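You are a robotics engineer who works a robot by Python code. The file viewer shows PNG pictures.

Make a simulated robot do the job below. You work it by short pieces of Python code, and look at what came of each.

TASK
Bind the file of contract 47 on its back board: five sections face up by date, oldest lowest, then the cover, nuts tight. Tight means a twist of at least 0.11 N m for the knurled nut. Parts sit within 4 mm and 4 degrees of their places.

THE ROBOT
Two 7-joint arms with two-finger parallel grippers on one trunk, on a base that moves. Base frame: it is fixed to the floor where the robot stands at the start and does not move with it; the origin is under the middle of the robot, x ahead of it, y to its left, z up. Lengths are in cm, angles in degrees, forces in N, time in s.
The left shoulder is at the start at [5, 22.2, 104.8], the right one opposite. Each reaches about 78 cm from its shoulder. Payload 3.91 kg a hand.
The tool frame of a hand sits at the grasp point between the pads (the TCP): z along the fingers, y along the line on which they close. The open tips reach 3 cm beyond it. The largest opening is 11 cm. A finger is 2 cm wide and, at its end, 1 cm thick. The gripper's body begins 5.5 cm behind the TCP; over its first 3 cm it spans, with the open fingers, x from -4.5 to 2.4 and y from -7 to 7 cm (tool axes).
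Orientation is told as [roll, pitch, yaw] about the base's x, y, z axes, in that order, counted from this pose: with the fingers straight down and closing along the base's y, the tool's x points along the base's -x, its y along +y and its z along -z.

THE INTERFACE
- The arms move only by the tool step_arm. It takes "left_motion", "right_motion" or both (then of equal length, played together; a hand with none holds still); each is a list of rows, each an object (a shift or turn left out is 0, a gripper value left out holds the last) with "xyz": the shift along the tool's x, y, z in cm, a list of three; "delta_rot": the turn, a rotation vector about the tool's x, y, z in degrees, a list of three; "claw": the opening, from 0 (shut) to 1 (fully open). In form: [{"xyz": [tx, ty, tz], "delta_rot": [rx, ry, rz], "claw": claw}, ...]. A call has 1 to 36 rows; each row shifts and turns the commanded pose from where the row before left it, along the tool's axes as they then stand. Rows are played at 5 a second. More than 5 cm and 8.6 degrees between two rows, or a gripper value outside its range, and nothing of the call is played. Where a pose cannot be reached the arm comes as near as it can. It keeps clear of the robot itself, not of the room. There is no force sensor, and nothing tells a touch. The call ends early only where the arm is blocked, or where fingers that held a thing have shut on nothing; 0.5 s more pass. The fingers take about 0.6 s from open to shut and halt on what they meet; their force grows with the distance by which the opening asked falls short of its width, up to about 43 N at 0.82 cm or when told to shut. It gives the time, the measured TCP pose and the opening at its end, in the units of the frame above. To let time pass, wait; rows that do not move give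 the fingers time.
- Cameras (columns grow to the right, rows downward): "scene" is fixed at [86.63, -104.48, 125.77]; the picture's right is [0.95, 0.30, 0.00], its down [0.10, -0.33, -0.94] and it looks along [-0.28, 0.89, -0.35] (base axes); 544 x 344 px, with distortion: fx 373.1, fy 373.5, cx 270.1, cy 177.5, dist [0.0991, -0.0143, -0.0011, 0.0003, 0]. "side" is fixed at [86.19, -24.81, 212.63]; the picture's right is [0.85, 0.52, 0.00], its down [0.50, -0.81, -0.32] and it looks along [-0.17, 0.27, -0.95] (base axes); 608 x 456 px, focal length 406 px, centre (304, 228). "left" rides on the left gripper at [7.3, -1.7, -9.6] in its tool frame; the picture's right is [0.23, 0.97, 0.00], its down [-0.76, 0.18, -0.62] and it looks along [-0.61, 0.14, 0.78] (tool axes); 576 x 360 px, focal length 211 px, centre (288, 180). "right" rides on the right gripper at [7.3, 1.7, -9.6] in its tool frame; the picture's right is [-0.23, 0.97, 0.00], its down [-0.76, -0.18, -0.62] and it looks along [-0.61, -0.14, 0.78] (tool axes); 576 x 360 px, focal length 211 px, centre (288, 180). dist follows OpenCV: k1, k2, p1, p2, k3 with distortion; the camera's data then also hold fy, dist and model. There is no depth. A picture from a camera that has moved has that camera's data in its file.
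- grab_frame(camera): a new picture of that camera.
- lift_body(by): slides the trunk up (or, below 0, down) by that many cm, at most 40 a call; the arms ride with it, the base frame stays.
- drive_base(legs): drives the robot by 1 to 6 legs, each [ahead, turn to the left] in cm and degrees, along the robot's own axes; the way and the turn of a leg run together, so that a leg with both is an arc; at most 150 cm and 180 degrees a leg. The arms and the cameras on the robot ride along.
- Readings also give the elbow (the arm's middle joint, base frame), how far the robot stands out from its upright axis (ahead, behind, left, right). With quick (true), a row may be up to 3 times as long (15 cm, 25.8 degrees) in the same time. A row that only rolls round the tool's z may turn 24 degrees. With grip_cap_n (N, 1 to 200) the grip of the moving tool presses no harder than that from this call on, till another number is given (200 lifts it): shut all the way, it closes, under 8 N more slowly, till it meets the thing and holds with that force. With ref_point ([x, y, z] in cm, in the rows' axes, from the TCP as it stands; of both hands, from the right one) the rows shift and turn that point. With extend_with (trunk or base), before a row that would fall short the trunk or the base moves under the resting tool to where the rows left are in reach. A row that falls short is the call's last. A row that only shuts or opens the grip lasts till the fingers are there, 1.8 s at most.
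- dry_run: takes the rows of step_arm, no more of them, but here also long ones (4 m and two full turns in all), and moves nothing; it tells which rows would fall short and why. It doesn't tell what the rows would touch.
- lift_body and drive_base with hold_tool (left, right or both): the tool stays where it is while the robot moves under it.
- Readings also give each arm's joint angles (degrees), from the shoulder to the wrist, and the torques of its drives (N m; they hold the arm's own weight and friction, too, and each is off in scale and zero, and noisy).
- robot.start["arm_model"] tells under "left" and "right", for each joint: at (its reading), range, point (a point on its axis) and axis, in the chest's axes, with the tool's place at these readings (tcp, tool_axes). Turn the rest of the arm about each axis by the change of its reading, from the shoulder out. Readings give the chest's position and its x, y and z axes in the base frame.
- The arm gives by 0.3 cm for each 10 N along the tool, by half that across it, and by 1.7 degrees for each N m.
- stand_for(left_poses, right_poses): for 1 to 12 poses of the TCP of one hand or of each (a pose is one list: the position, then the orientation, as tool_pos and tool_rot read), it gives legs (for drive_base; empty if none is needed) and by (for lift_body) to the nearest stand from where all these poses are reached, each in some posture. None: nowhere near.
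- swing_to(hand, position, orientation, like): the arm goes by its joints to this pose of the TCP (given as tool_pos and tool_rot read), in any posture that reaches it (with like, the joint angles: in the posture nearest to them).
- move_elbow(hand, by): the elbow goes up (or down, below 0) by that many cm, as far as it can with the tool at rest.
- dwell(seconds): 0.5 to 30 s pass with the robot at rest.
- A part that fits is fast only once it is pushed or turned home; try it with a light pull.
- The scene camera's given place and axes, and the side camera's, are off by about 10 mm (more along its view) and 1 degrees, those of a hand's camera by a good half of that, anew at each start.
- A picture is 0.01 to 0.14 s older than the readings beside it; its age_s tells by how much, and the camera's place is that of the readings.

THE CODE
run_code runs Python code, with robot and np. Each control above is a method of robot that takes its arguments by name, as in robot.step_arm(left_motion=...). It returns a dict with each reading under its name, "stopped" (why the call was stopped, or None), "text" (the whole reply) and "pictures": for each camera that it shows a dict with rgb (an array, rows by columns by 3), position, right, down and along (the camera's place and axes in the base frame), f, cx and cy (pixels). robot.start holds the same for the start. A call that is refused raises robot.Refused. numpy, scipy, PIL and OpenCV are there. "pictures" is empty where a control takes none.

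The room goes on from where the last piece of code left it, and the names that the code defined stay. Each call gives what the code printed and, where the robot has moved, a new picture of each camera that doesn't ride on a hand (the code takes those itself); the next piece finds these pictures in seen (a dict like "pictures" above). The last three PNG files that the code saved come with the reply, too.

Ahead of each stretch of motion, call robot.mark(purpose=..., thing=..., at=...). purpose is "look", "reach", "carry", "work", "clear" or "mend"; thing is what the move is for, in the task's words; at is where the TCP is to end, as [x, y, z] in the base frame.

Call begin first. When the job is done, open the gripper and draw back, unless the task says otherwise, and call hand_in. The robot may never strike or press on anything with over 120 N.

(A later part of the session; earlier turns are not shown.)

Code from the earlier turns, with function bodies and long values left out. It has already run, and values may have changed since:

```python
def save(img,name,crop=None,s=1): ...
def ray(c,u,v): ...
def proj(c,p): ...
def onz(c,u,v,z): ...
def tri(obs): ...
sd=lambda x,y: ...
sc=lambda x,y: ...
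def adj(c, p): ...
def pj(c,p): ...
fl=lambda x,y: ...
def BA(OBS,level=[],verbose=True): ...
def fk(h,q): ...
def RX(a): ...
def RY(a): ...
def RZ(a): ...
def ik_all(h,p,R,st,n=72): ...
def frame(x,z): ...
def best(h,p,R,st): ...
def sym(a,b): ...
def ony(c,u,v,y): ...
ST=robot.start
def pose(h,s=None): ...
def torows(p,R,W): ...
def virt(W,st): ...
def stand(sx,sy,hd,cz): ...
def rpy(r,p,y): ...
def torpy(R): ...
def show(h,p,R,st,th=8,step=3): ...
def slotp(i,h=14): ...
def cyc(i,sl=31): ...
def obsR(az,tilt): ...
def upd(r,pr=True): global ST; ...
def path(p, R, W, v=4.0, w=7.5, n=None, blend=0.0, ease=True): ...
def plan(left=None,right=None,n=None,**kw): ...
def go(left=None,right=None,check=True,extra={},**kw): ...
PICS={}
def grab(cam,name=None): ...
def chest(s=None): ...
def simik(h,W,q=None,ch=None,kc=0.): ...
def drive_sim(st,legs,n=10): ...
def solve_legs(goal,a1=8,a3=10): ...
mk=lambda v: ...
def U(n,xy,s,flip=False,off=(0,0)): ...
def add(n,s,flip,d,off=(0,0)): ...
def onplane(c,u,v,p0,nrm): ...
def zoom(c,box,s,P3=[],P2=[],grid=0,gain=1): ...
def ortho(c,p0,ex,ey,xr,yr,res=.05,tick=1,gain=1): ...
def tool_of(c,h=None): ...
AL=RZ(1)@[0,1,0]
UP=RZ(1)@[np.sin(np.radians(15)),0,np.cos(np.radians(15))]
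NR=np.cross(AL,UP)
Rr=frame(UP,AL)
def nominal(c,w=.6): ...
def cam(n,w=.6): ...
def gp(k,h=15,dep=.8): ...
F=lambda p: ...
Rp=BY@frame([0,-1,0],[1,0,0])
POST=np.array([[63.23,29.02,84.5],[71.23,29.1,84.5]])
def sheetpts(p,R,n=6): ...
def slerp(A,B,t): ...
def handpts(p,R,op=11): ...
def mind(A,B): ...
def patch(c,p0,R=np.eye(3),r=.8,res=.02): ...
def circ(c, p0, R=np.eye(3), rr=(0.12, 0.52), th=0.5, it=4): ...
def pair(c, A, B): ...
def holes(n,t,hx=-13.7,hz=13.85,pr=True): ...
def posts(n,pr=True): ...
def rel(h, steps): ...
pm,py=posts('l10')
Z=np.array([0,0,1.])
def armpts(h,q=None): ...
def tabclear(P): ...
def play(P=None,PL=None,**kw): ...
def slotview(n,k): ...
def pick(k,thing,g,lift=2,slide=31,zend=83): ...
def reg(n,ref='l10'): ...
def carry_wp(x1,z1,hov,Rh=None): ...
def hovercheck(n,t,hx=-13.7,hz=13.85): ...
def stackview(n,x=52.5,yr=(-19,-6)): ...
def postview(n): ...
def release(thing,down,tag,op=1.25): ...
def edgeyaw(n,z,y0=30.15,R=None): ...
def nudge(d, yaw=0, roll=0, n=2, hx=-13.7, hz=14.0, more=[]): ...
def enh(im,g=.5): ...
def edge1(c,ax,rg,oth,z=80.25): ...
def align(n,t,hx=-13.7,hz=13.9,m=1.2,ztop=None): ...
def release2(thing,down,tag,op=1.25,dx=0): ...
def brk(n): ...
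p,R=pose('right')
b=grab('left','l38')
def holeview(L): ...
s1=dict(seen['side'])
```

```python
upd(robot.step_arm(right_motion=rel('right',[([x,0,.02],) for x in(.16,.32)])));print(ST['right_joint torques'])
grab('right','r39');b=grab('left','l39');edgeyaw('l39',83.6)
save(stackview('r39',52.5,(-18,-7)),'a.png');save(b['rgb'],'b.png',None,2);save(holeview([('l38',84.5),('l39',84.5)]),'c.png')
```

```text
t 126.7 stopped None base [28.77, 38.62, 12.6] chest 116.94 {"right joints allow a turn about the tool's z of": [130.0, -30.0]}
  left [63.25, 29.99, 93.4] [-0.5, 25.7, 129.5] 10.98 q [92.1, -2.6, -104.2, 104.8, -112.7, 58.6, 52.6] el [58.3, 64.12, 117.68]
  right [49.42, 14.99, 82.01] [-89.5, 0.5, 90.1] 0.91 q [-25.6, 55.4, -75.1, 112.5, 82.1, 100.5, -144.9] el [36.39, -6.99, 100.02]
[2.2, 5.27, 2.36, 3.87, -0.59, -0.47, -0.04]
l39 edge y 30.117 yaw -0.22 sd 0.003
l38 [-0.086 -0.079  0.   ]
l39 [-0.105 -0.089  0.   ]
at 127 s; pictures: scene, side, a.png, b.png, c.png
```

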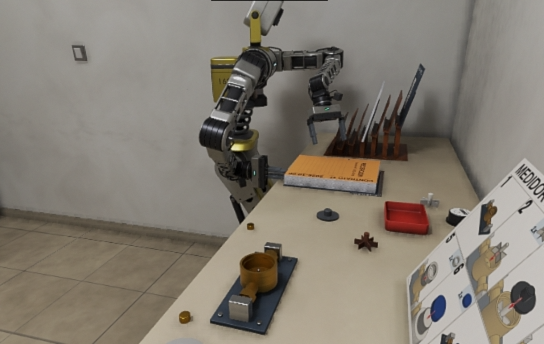

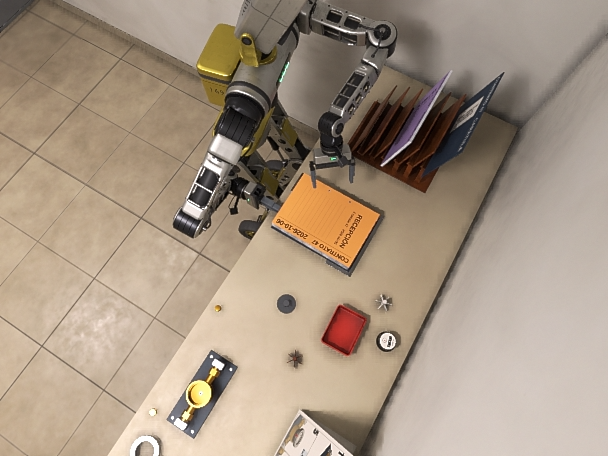

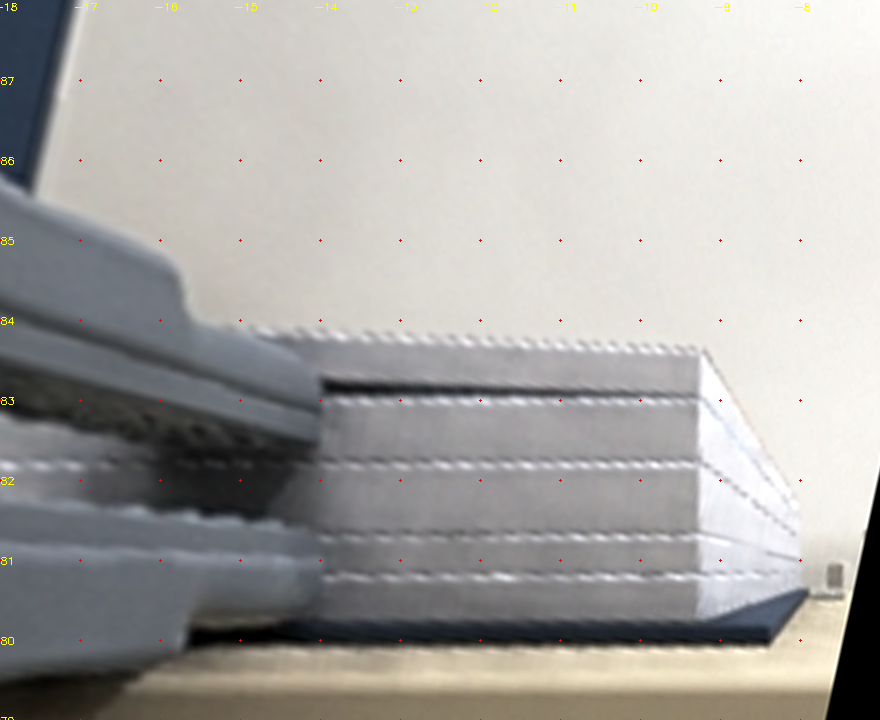

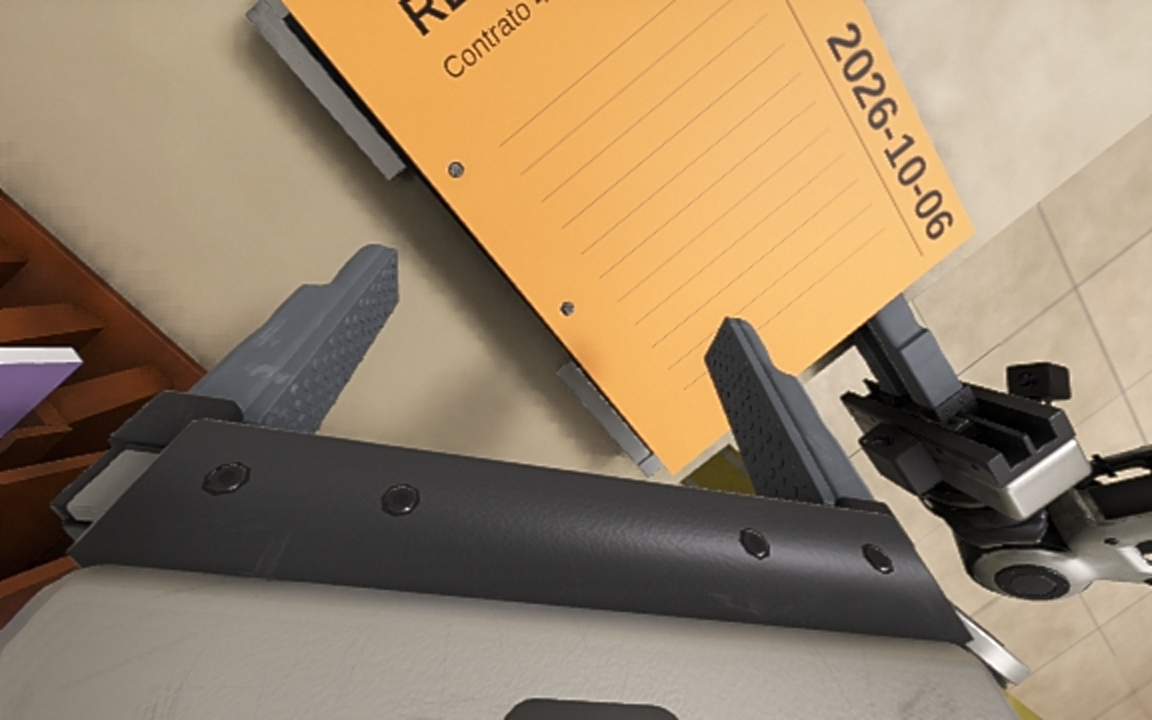

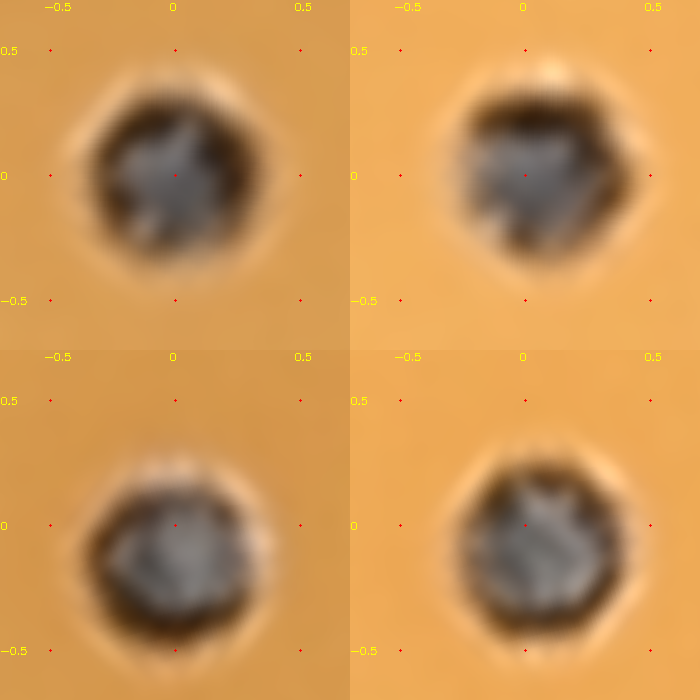

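```python
robot.mark(purpose='mend',thing='section 2026-10-06',at=[49.7,15.0,84.8])
upd(robot.step_arm(right_motion=rel('right',[(s,) for s in([-.6,0,0],[-1.1,0,.3],[-1.2,0,1.5],[-1.05,0,2.6],[-.8,0,2.75],[-.62,0,2.75],[-.5,0,2.75],[-.38,0,2.75])])));print(ST['right_joint torques'])
grab('right','r40');b=grab('left','l40');edgeyaw('l40',83.6)
save(stackview('r40',52.5,(-18,-7)),'a.png');save(b['rgb'],'b.png',None,2);save(holeview([('l39',84.5),('l40',84.5)]),'c.png')
```

```text
t 129.2 stopped None base [28.78, 38.62, 12.6] chest 116.95 {"right joints allow a turn about the tool's z of": [130.0, -20.0]}
  left [63.55, 30.23, 93.29] [-0.4, 25.7, 129.6] 10.98 q [92.1, -2.6, -104.2, 104.8, -112.7, 58.6, 52.6] el [58.18, 64.25, 117.71]
  right [49.59, 14.98, 84.74] [-89.7, 0.3, 90.5] 0.92 q [-27.3, 58.7, -74.8, 118.7, 80.7, 101.0, -147.9] el [36.79, -7.71, 101.97]
[-1.57, 4.22, -0.41, 3.43, -0.78, 0.45, -0.01]
l40 edge y 30.364 yaw 0.30 sd 0.003
l39 [-0.105 -0.089  0.   ]
l40 [0.079 0.108 0.   ]
at 129 s; pictures: scene, side, a.png, b.png, c.png
```

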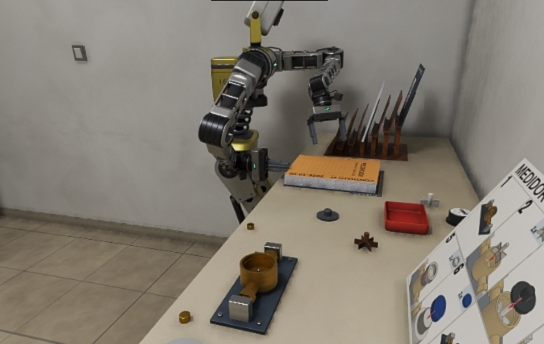

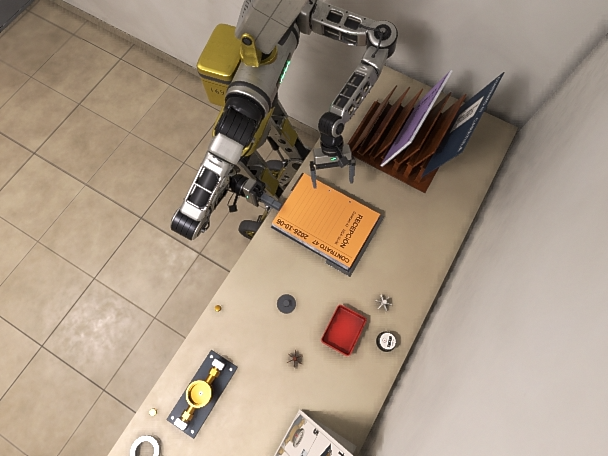

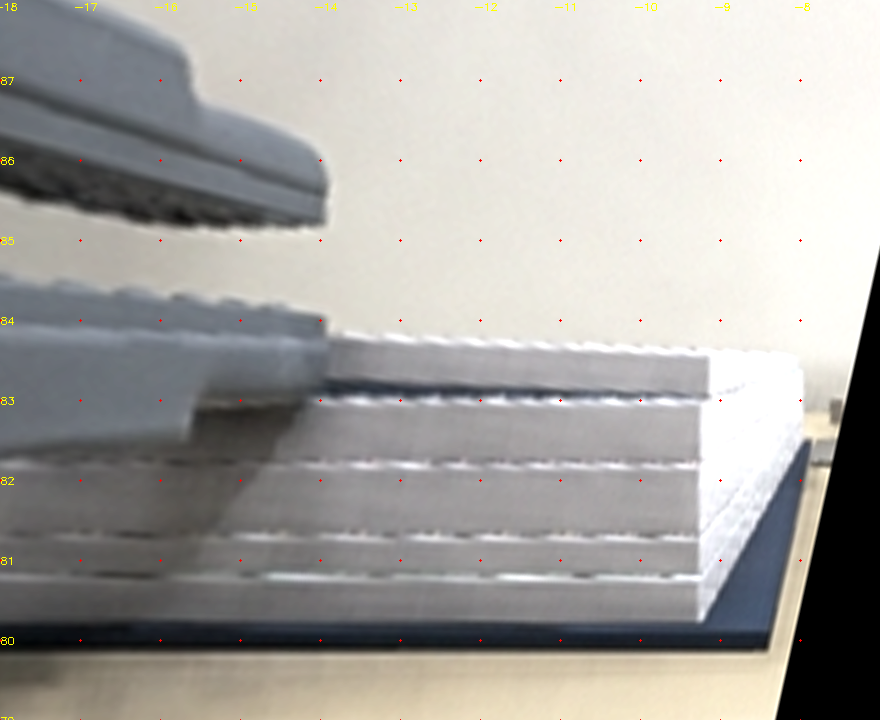

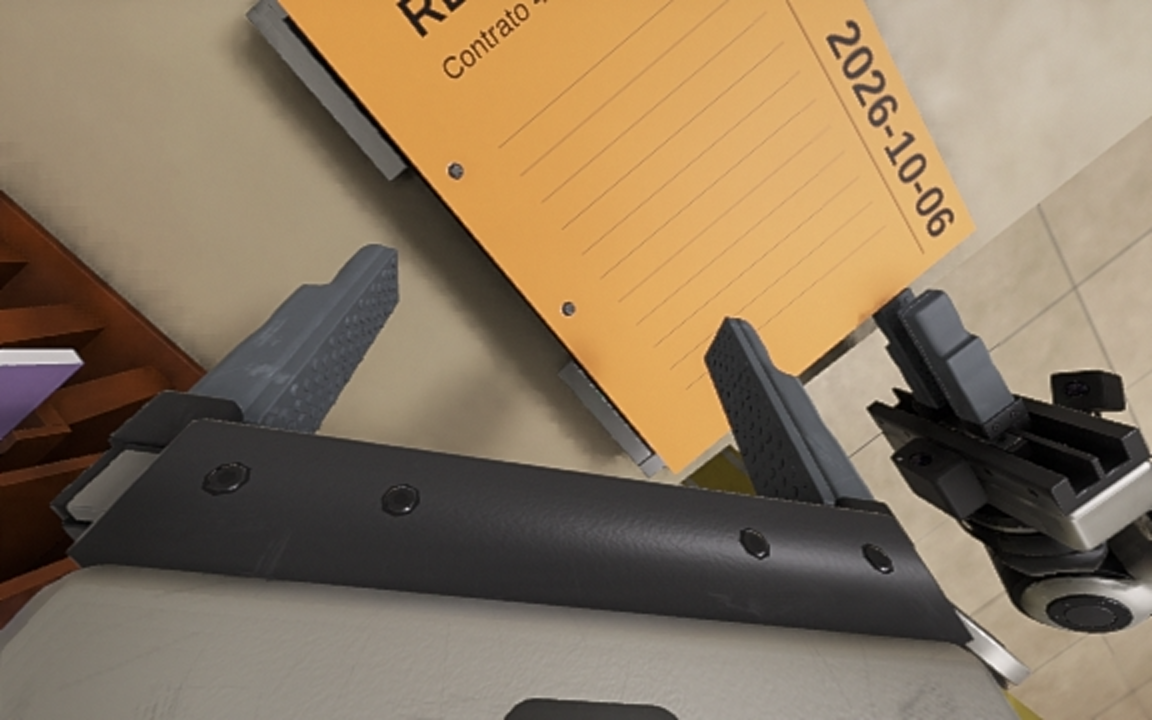

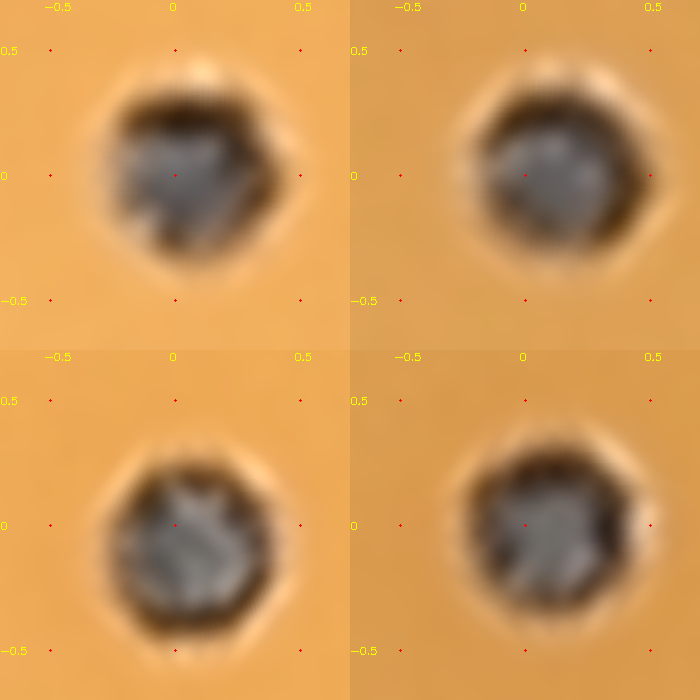

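```python
pl,Rl=pose('left');PO=(pl,Rl);tipA=pl+Rl@[-1,-6,3];tipB=pl+Rl@[-1,6,3];print(tipA,tipB)
d=np.array([67.4,29.3,85.2])-tipA;print(d,ST['left_joint torques'])
PL=path(pl,Rl,[(pl+d,Rl)],v=2.2)+[(pl+d-z*Z,Rl) for z in(.4,.7,1.0,1.25)]
p,R=pose('right');PR=[(p+[-min(.5*(i+1),1.5),0,0],R) for i in range(len(PL))]
robot.mark(purpose='mend',thing='section 2026-10-06',at=F(PL[-1][0]))
play(PR,PL);print(ST['left_joint torques'],PL[-1][0])
grab('right','r41');b=grab('left','l41')
save(stackview('r41',52.5,(-18,-7)),'a.png');save(b['rgb'],'b.png',None,2)
```

```text
[68.432 33.774 90.191] [59.21  26.097 90.115]
[-1.032 -4.474 -4.991] [11.44, 0.33, 6.18, -0.15, -0.29, -0.26, -0.05]
t 131.8 stopped None base [28.78, 38.62, 12.6] chest 117.19 {"left joints allow a turn about the tool's z of": [240.0, -160.0], "right joints allow a turn about the tool's z of": [130.0, -20.0]}
  left [62.32, 25.6, 87.54] [-0.9, 25.7, 129.5] 10.97 q [85.0, -12.7, -109.9, 94.9, -119.7, 56.3, 56.7] el [58.26, 59.36, 113.93]
  right [48.15, 15.12, 84.75] [-89.7, 0.4, 90.5] 0.92 q [-28.8, 57.7, -75.6, 117.7, 78.8, 102.4, -148.0] el [35.99, -7.76, 101.47]
[8.0, -0.07, 3.59, 0.16, 0.12, -0.36, 0.06] [62.518 25.756 87.049]
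at 132 s; pictures: scene, side, a.png, b.png
```

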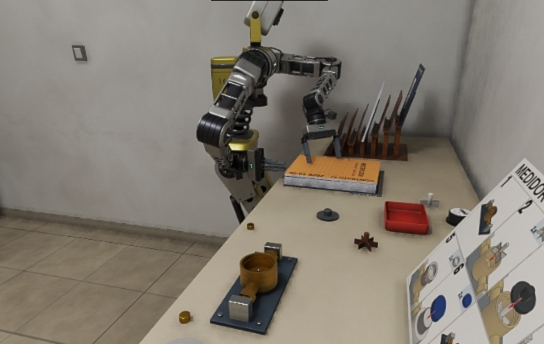

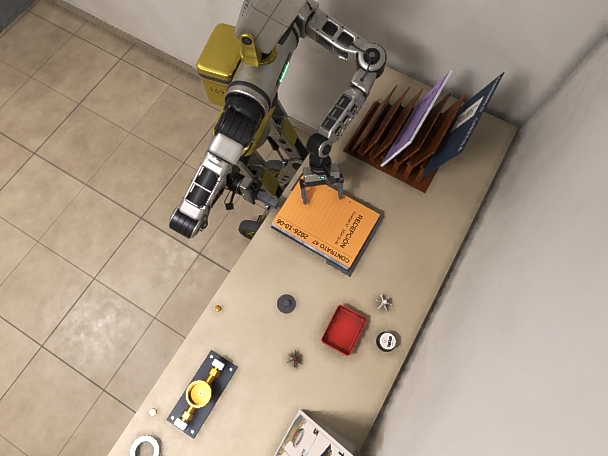

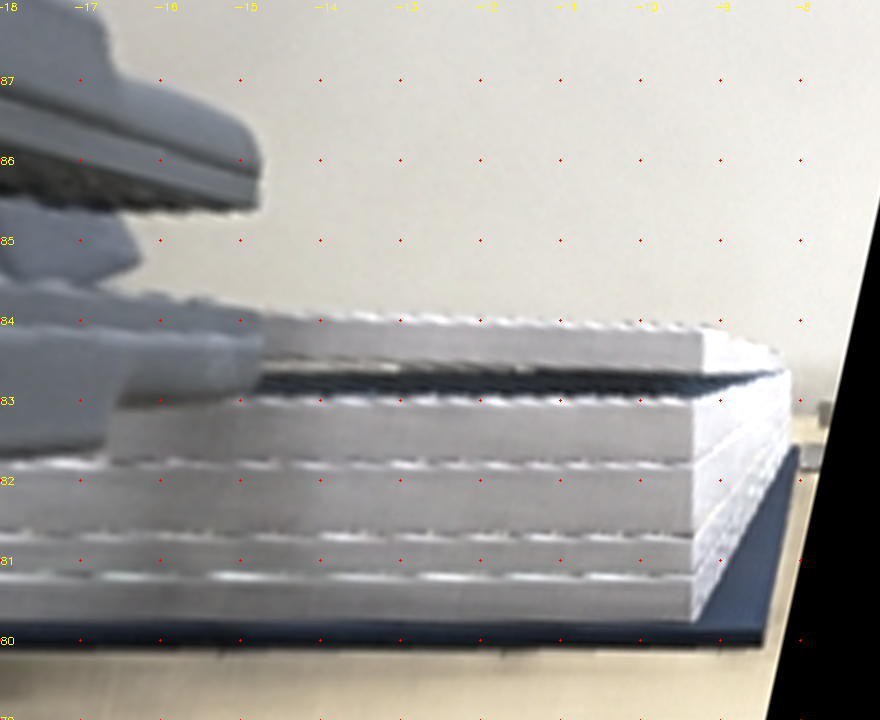

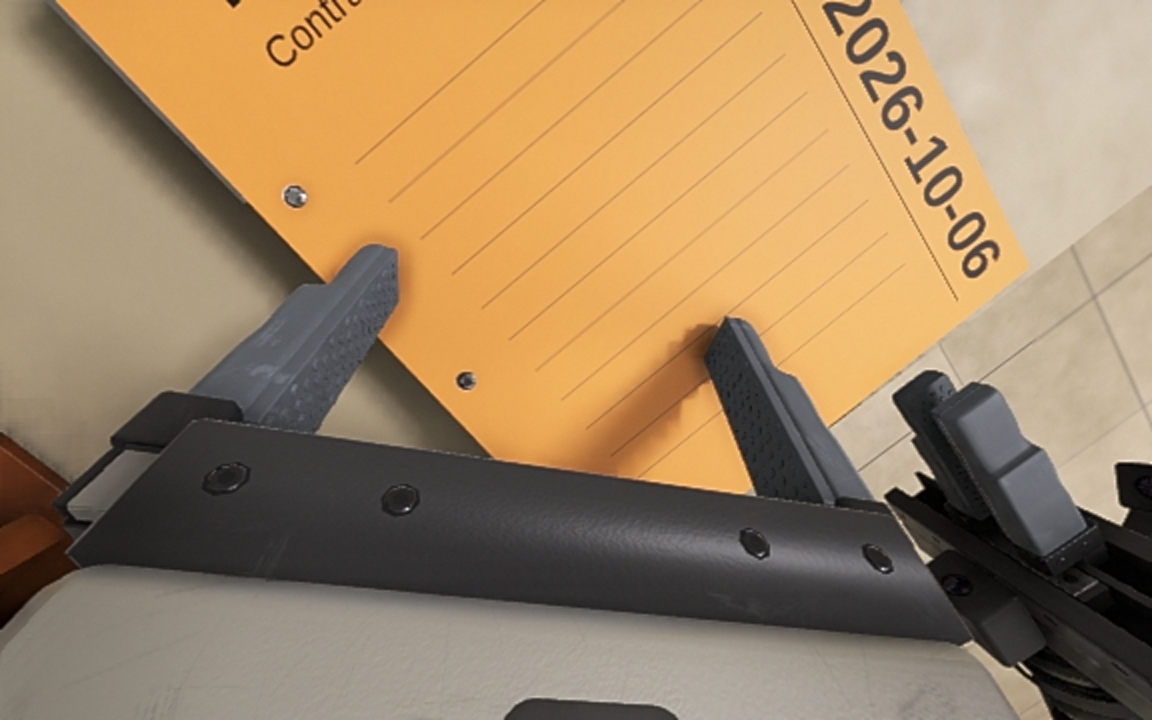

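```python
c=cam('l41',1);print(c['position'])
H=[circ(c,[q[0]+.1,q[1],84.45]) for q in POST];print(H,pair(c,H[0][0],H[1][0]))
save(np.hstack([enh(ortho(c,h[0],[1,0,0],[0,1,0],(-.6,.6),(-.6,.6),.002,.2),.7) for h in H]),'a.png')
save(np.hstack([zoom(c,(u-12,v-12,u+12,v+12),24) for u,v in [pj(c,h[0]).round() for h in H]]),'b.png')
ims=[]
for n in('r13','r17','r27'):
    c=cam(n,1)
    for q in POST:
        d=q-c['position'];ex=np.cross(d,Z);ex/=np.linalg.norm(ex);ims.append(ortho(c,[q[0],q[1],0],ex,Z,(-1,1),(82,86),.01))
save(np.hstack(ims),'c.png')
```

```text
[64.968 24.133 99.461]
[(array([63.404, 28.875, 84.45 ]), np.float64(0.605), 0.025), (array([71.335, 28.884, 84.45 ]), np.float64(0.667), 0.026)] (array([67.391, 28.921, 84.318]), np.float64(0.06217298949306599))
at 132 s; pictures: a.png, b.png, c.png
```

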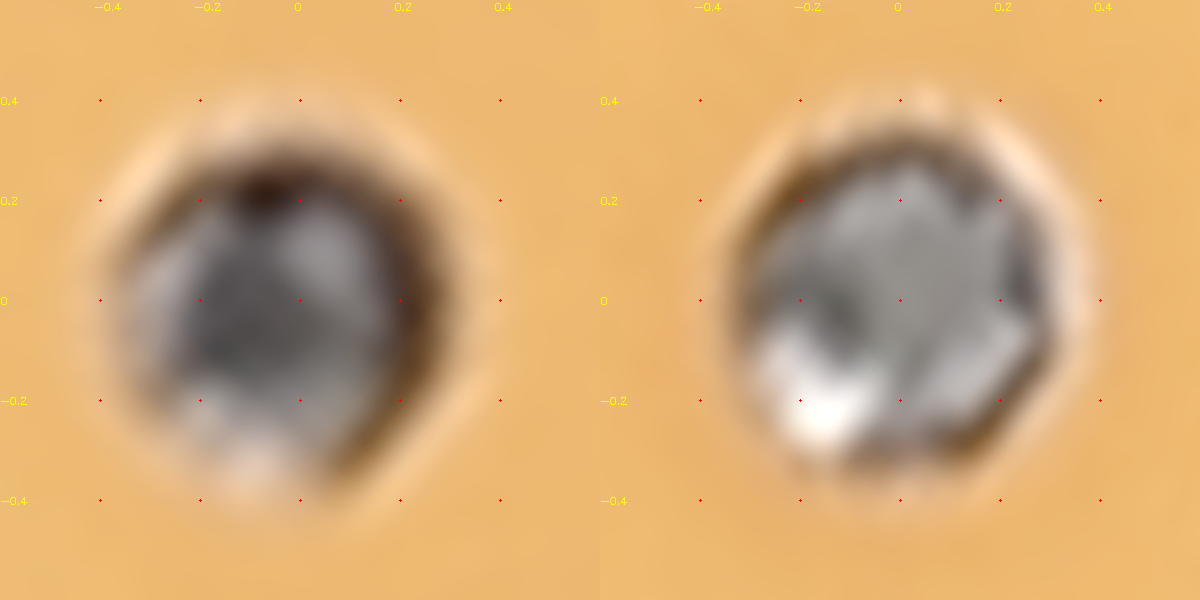

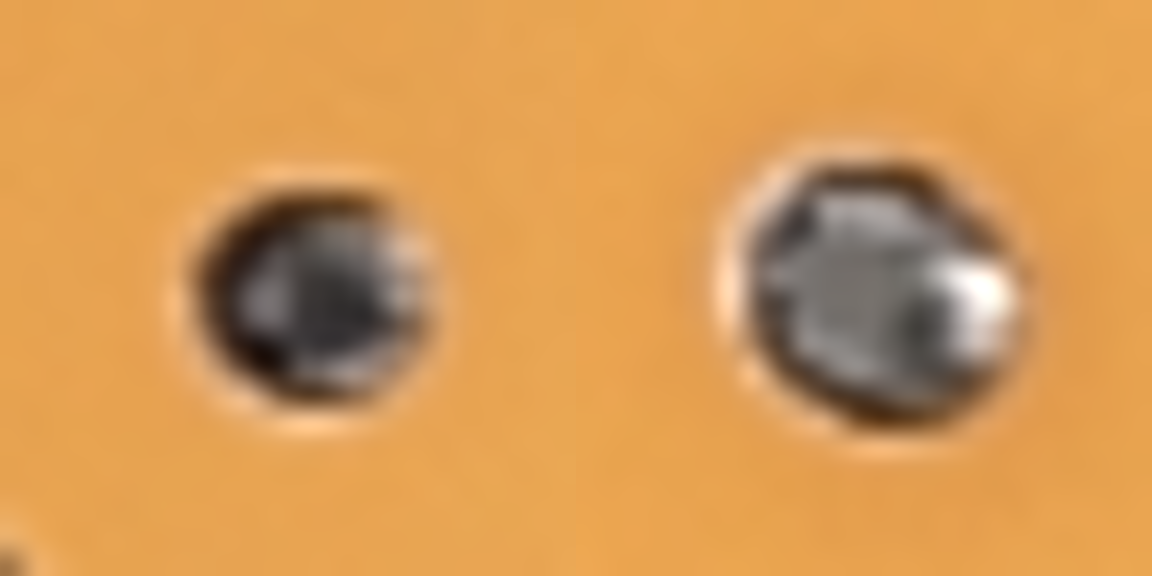

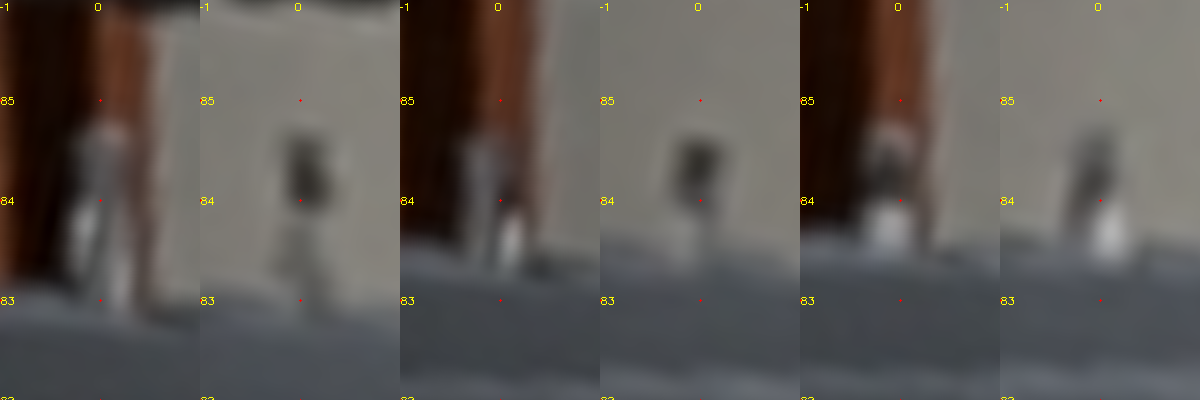

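```python
upd(robot.step_arm(left_motion=rel('left',[([-.03,-.1,.05],),([-.07,-.2,.08],),([-.1,-.3,.08],)])));print(ST['left_joint torques'])
grab('right','r42');b=grab('left','l42')
save(stackview('r42',52.5,(-18,-7)),'a.png');save(b['rgb'],'b.png',None,2)
c=cam('l42',1);save(np.hstack([enh(ortho(c,h[0],[1,0,0],[0,1,0],(-.6,.6),(-.6,.6),.002,.2),.7) for h in H]),'c.png')
```

```text
t 132.8 stopped None base [28.78, 38.62, 12.6] chest 117.11 {"left joints allow a turn about the tool's z of": [240.0, -150.0]}
  left [62.23, 25.33, 87.25] [-0.4, 25.4, 129.7] 10.98 q [84.4, -13.2, -110.0, 94.1, -119.4, 56.0, 56.4] el [58.21, 58.74, 113.63]
  right [48.19, 15.09, 84.77] [-89.7, 0.4, 90.5] 0.92 q [-28.8, 57.8, -75.6, 117.8, 78.8, 102.4, -148.0] el [36.04, -7.51, 101.44]
[10.22, -0.17, 6.32, 0.34, -0.27, -0.35, -0.1]
at 133 s; pictures: scene, side, a.png, b.png, c.png
```

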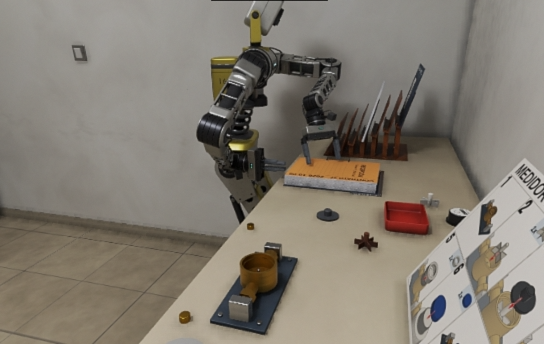

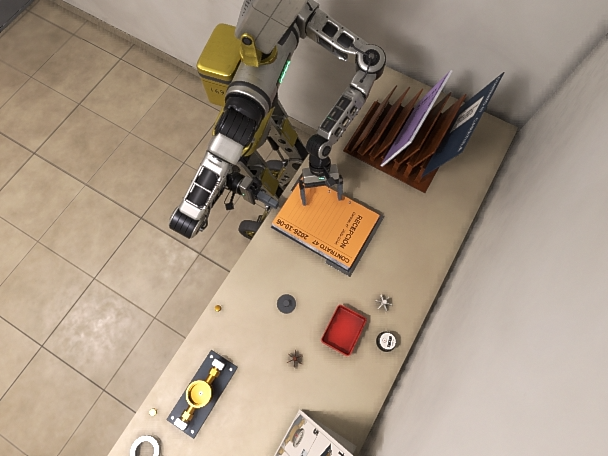

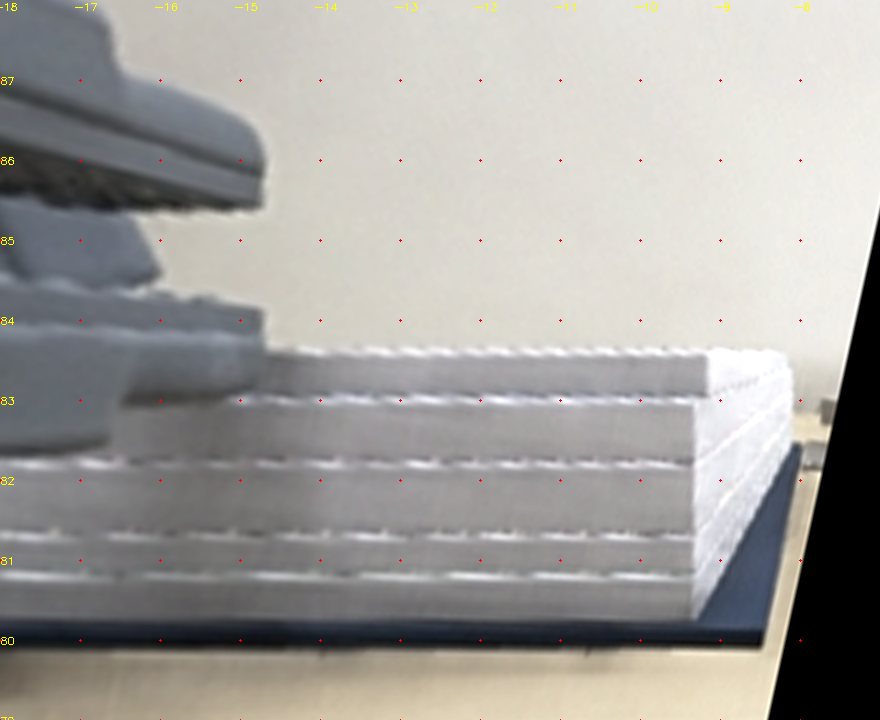

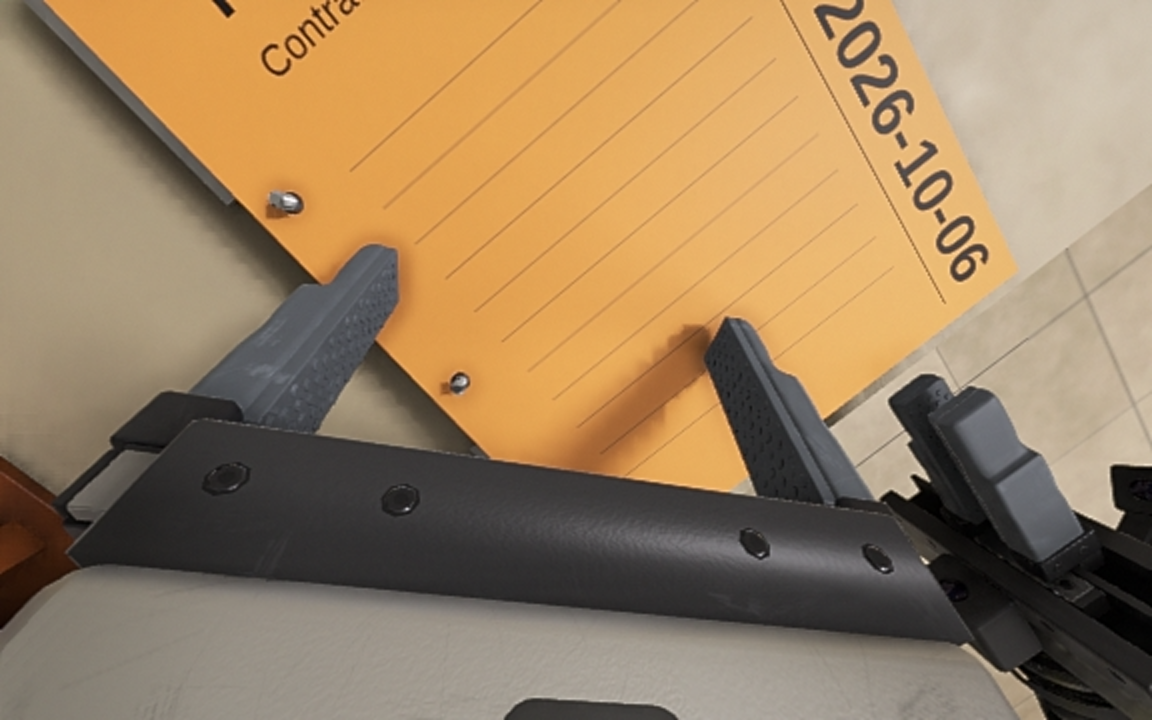

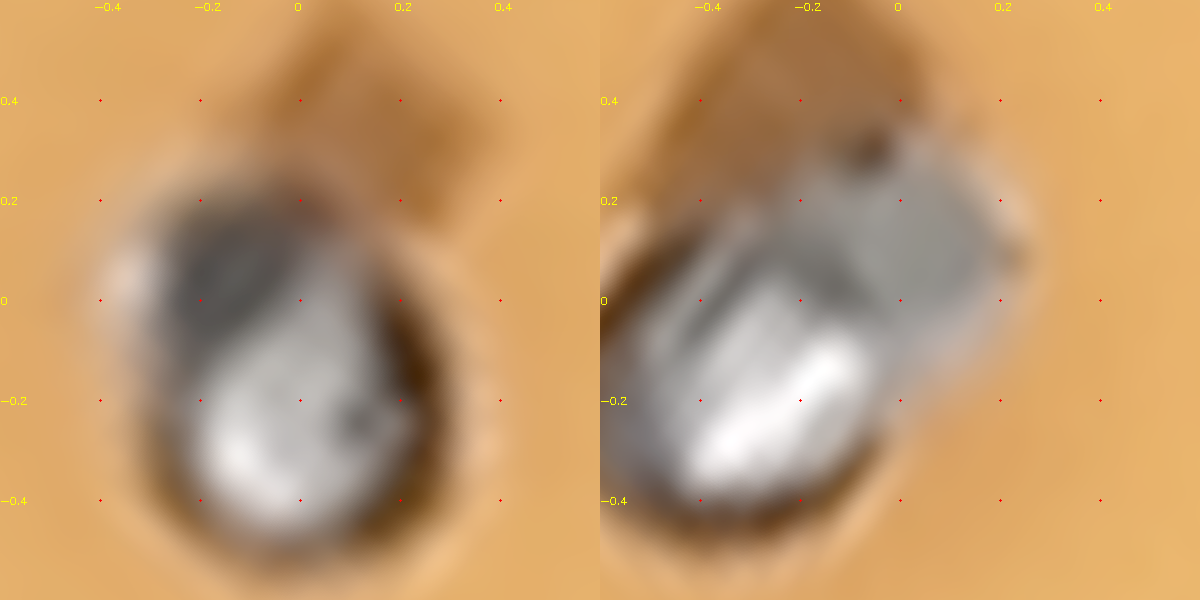

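```python
PO=(np.array([63.4,30.1,93.4]),obsR(-50,25.5));LH=handpts(*PO)
g=gp('cover',h=17.5,dep=-.1);print(g)
Wa=[(np.array([50.5,11,92.]),Rp,2.0),(np.array([71,12,101.]),slerp(Rp,Rr,.55),2.0),(g-14*AL,Rr,2.0),(g-6.5*AL,Rr,2.0)]
Wx=[(g,Rr),(g+2.6*UP-4*AL,Rr),(g+2.6*UP-1.8*NR-14*AL,Rr),(g+2.6*UP-2*NR-28.5*AL,Rr),(g+1*UP-6*NR-33*AL,Rr)]
print(robot.dry_run(right_motion=torows(*pose('right'),Wa+Wx+carry_wp(80,105,np.array([52,13.2,87.]),RX(-5.5)@Rp)+[(np.array([52,13.2,85.3]),RX(-5.5)@Rp),(np.array([48,13.2,85.3]),RX(-5.5)@Rp)]))['text'])
PA=path(*pose('right'),Wa,blend=1.2);n=len(PA)
pl,Rl=pose('left');PL=path(pl,Rl,[(pl+[0,.3,2.2],Rl),PO],v=2,blend=.5);PL+=[PL[-1]]*(n-len(PL))
md=min(mind(handpts(*l_[:2]),handpts(w[0],w[1],2.2)) for l_,w in zip(PL,PA));print(n,md,tabclear(PA));assert md>4
robot.mark(purpose='reach',thing='cover',at=F(g))
play(PA,PL)
a=grab('right','r43');b=grab('left','l43');save(b['rgb'],'a.png',None,2);save(slotview('r43','cover'),'b.png');save(holeview([('l43',83.57),('l43',84.7)]),'c.png')
```

```text
[ 92.379  44.839 110.08 ]
every row is in reach
22 7.501972918810914 4.65
t 137.6 stopped None base [28.78, 38.62, 12.6] chest 117.11 {"left joints allow a turn about the tool's z of": [230.0, -160.0], "right joints allow a turn about the tool's z of": [260.0, -110.0]}
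  left [63.44, 30.13, 93.34] [0.3, 25.4, 129.9] 10.98 q [91.6, -2.3, -103.8, 104.5, -112.1, 58.8, 51.8] el [58.1, 64.34, 117.39]
  right [92.22, 38.22, 110.25] [-91.5, 75.0, 179.6] 2.04 q [68.0, 32.0, -54.6, 50.5, -30.8, 67.0, -69.6] el [65.74, 8.84, 108.34]
edge expected in tool [-2.636  0.327  6.698] rot err [-0.148 -0.362  0.005]
l43 [-0.014 -0.054  0.   ]
l43 [-0.014 -0.054  0.   ]
at 138 s; pictures: scene, side, a.png, b.png, c.png
```

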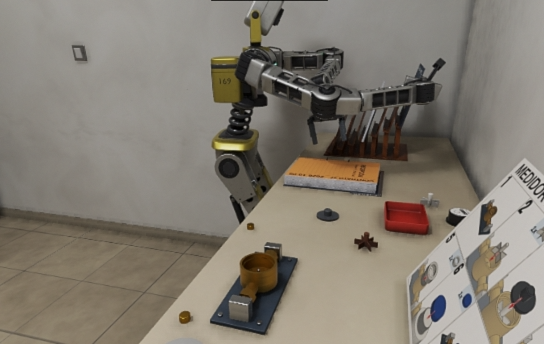

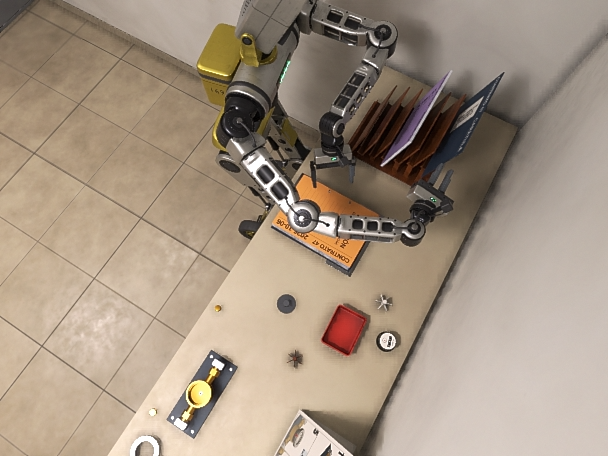

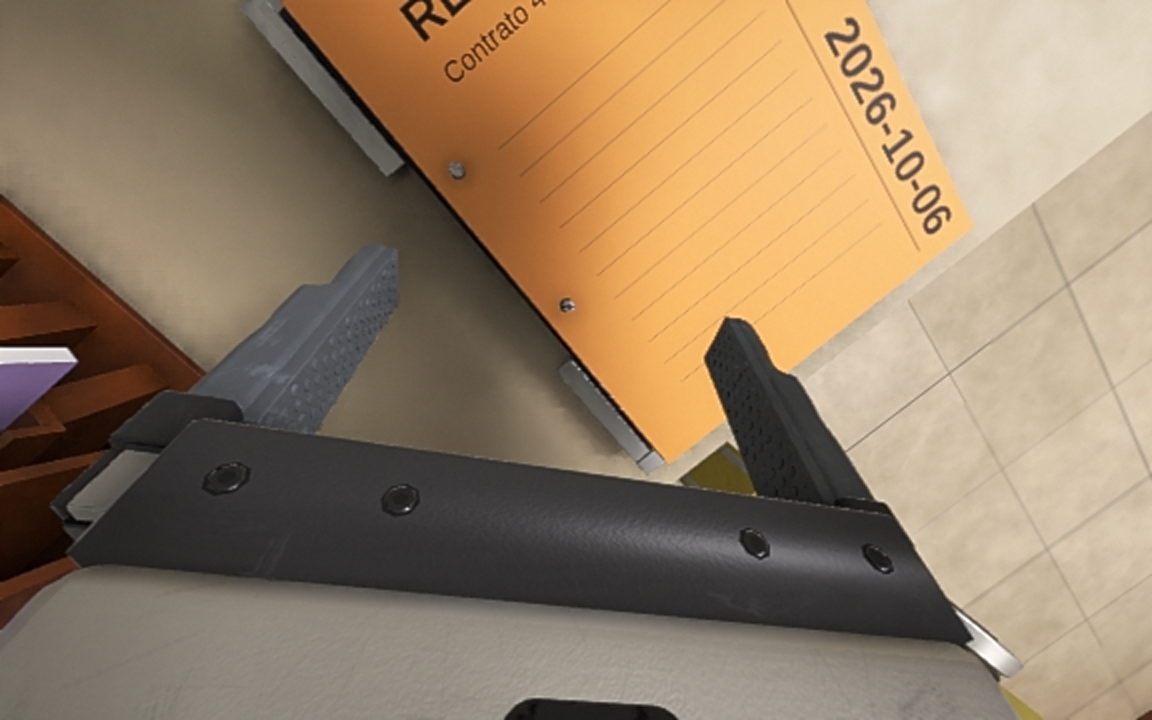

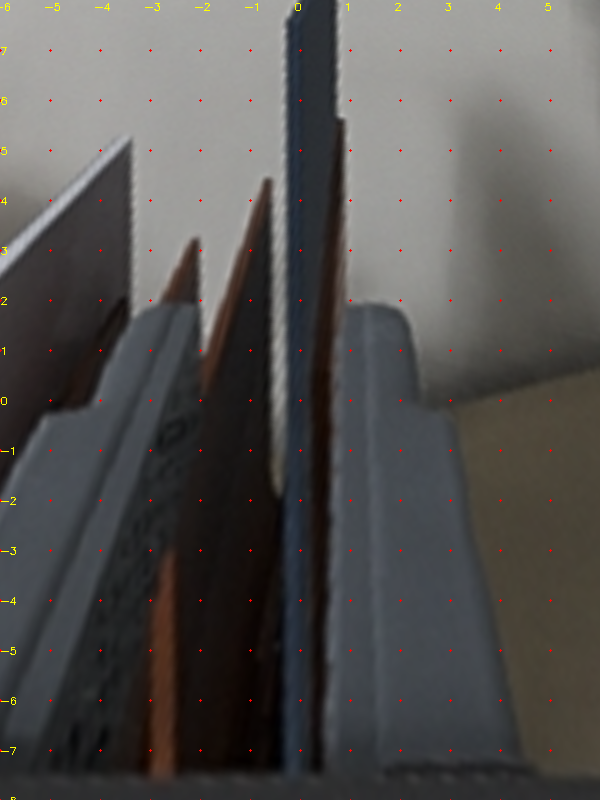

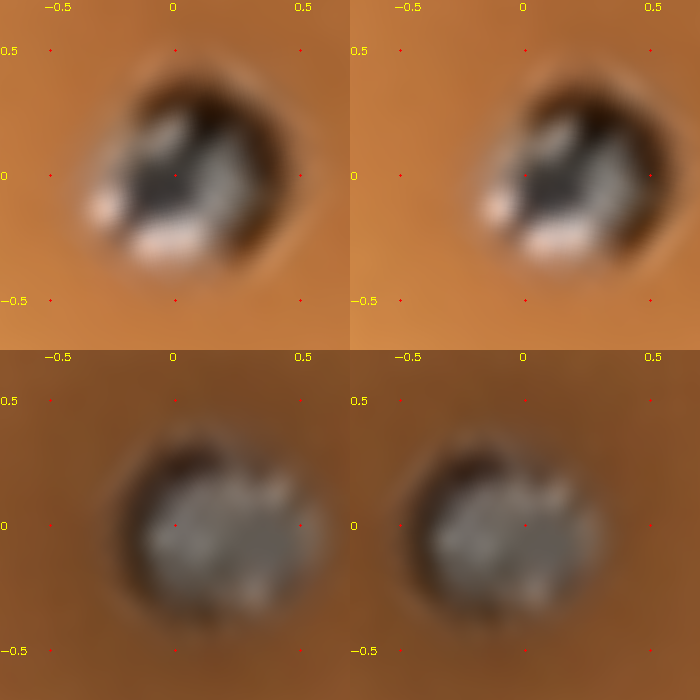

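```python
g=gp('cover',h=17.7,dep=-.1)-.1*NR
robot.mark(purpose='reach',thing='cover',at=F(g))
play(path(*pose('right'),[(g-3.5*AL,Rr),(g,Rr)],v=2.5)+[(g,Rr,0)]);a=grab('right','cover_g');assert .1<ST['right_opening']<.6
robot.mark(purpose='carry',thing='cover',at=[52.1,13.2,85.4])
p,R=pose('right');q=p+1.0*UP-.1*NR-.5*AL
Wx=[(p+2.8*UP-.2*NR-4*AL,Rr),(p+2.8*UP-1.7*NR-14*AL,Rr),(p+2.6*UP-1.9*NR-29.5*AL,Rr)]
play([(p+.4*UP-.04*NR,R),(q,R)]+path(q,R,Wx,v=3.5,blend=.4));a2=grab('right','cover_o')
save(np.hstack([a['rgb'][:230,200:380],a2['rgb'][:230,200:380]]),'a.png',None,3)
```

```text
t 139.5 stopped None base [28.77, 38.62, 12.6] chest 117.22 {"right joints allow a turn about the tool's z of": [260.0, -110.0]}
  left [63.39, 30.12, 93.36] [0.2, 25.4, 129.9] 10.98 q [91.6, -2.3, -103.7, 104.5, -112.0, 58.9, 51.8] el [58.1, 64.34, 117.39]
  right [92.35, 44.98, 110.33] [-89.7, 74.9, -178.4] 0.3 q [71.5, 23.7, -58.6, 45.9, -30.9, 62.2, -70.1] el [66.92, 13.46, 109.19]
t 142.5 stopped None base [28.78, 38.62, 12.6] chest 117.03 {"right joints allow a turn about the tool's z of": [250.0, -100.0]}
  left [63.46, 30.13, 93.33] [0.3, 25.4, 129.9] 10.98 q [91.6, -2.3, -103.7, 104.5, -112.0, 58.9, 51.8] el [58.1, 64.34, 117.39]
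  right [91.8, 15.37, 113.25] [-88.8, 75.4, -178.1] 0.26 q [75.2, 45.8, -51.6, 28.3, -28.9, 99.9, -71.9] el [64.21, 2.47, 112.67]
at 142 s; pictures: scene, side, a.png
```

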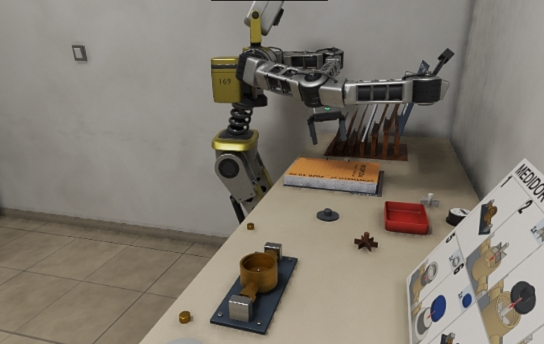

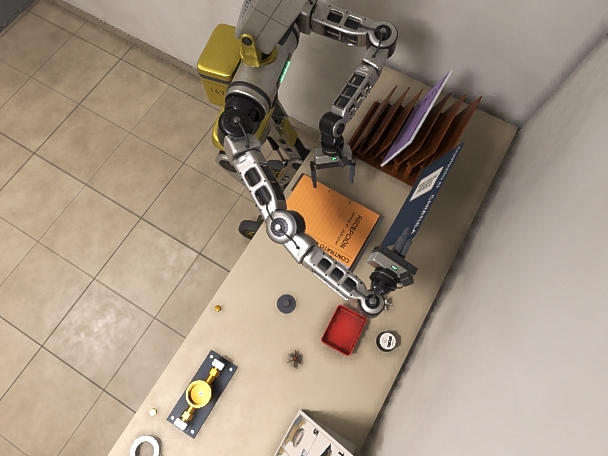

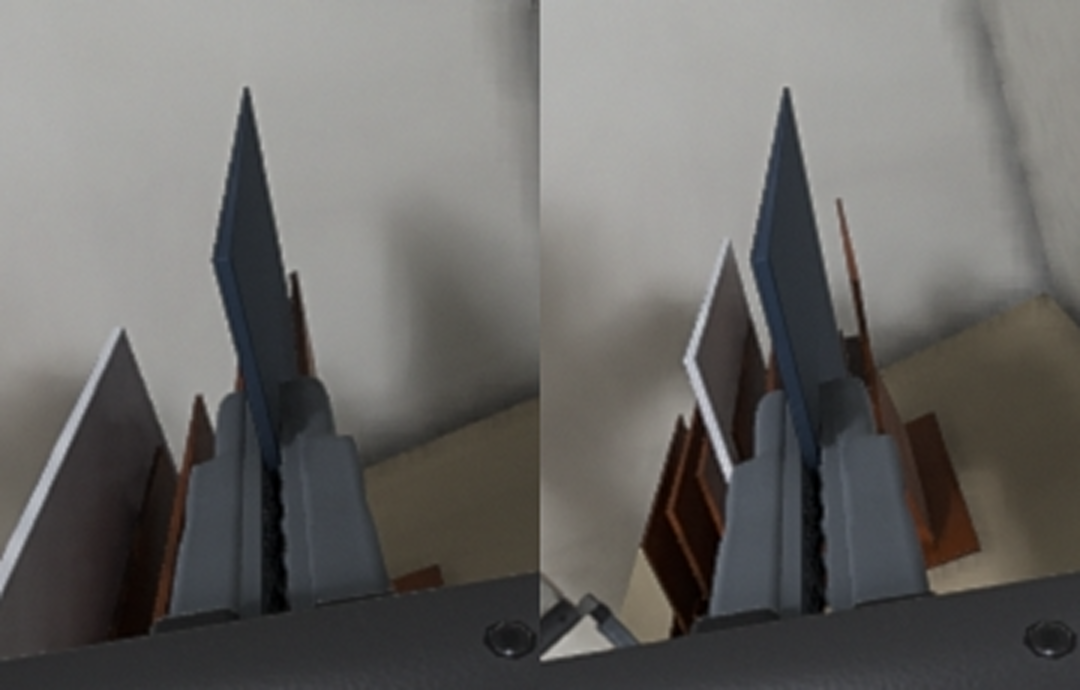

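```python
def coverpts(p,R,n=20): return np.array([p+R@[x,0,z] for x in np.linspace(-17.6,5,n) for z in np.linspace(0,30.7,n)])
LH=handpts(*pose('left'))
hov=np.array([52.1,12.95,87.2]);Rh=RZ(-.3)@RX(-5.7)@Rp
W2=[(np.array([88,11.5,111.5]),Rr),(np.array([80,6.5,106.]),slerp(Rr,Rp,.2)),(np.array([62,3.5,95.5]),slerp(Rr,Rp,.78)),(np.array([52.6,5.5,89.6]),Rh),(hov+[0,-3,.7],Rh),(hov,Rh)]
PB=path(*pose('right'),W2,blend=.8,w=7);md=min(mind(LH,coverpts(*w[:2])) for w in PB);print(len(PB),md,tabclear(PB),np.round([coverpts(*w[:2])[:,1].max() for w in PB],1))
assert tabclear(PB)>.6 and md>2.2
play(PB)
e,ey=hovercheck('l44',.26,hx=-15.75,hz=15.35)
save(holeview([('l44',85.6)]),'b.png')
```

```text
22 2.0622278919052732 2.14 [45.2 43.7 42.4 41.8 41.2 40.8 40.5 40.3 39.7 38.9 37.8 36.5 34.8 33.  31.  29.  27.2 25.5 25.2 27.3 29.5 30.7]
Traceback (most recent call last):
  File "code70", line 7, in <module>
    assert tabclear(PB)>.6 and md>2.2
           ^^^^^^^^^^^^^^^^^^^^^^^^^^
AssertionError
at 142 s; pictures: none, as the robot has not moved
```

```python
W2=[(np.array([88,11.5,111.5]),Rr),(np.array([80,6.5,106.]),slerp(Rr,Rp,.2)),(np.array([63,2,95.]),slerp(Rr,Rp,.8)),(np.array([52.8,4.5,89.3]),Rh),(hov+[0,-3,.7],Rh),(hov,Rh)]
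PB=path(*pose('right'),W2,blend=.8,w=7);md=min(mind(LH,coverpts(*w[:2])) for w in PB);print(len(PB),md,tabclear(PB))
assert tabclear(PB)>.6 and md>2.2
play(PB)
e,ey=hovercheck('l44',.26,hx=-15.75,hz=15.35)
save(holeview([('l44',85.6)]),'b.png')
```

```text
22 3.2563429015499388 2.01
t 147.2 stopped None base [28.78, 38.62, 12.6] chest 116.99 {"right joints allow a turn about the tool's z of": [320.0, -20.0]}
  left [63.44, 30.13, 93.33] [0.3, 25.4, 129.9] 10.98 q [91.7, -2.3, -103.7, 104.5, -112.0, 58.9, 51.8] el [58.1, 64.34, 117.39]
  right [51.89, 13.24, 87.3] [-89.7, 5.4, 90.6] 0.26 q [-11.7, 67.5, -90.8, 125.4, 86.6, 107.0, -152.5] el [41.85, -9.15, 104.0]
holes [66.935 28.569 85.715] 0.12 [(np.float64(0.58), 0.009), (np.float64(0.576), 0.015)] in tool [-15.253   0.071  15.206] plane z 85.91638283754952
reg [-0.054 -0.069 -0.013 -0.033]
error (to move) [ 0.33   0.309 -1.423] yaw 0.4816833311966076 [-0.24, 6.66, 0.06, 4.06, -1.28, 0.71, 0.09]
l44 [-0.022 -0.045  0.   ]
at 147 s; pictures: scene, side, a.png, b.png
```

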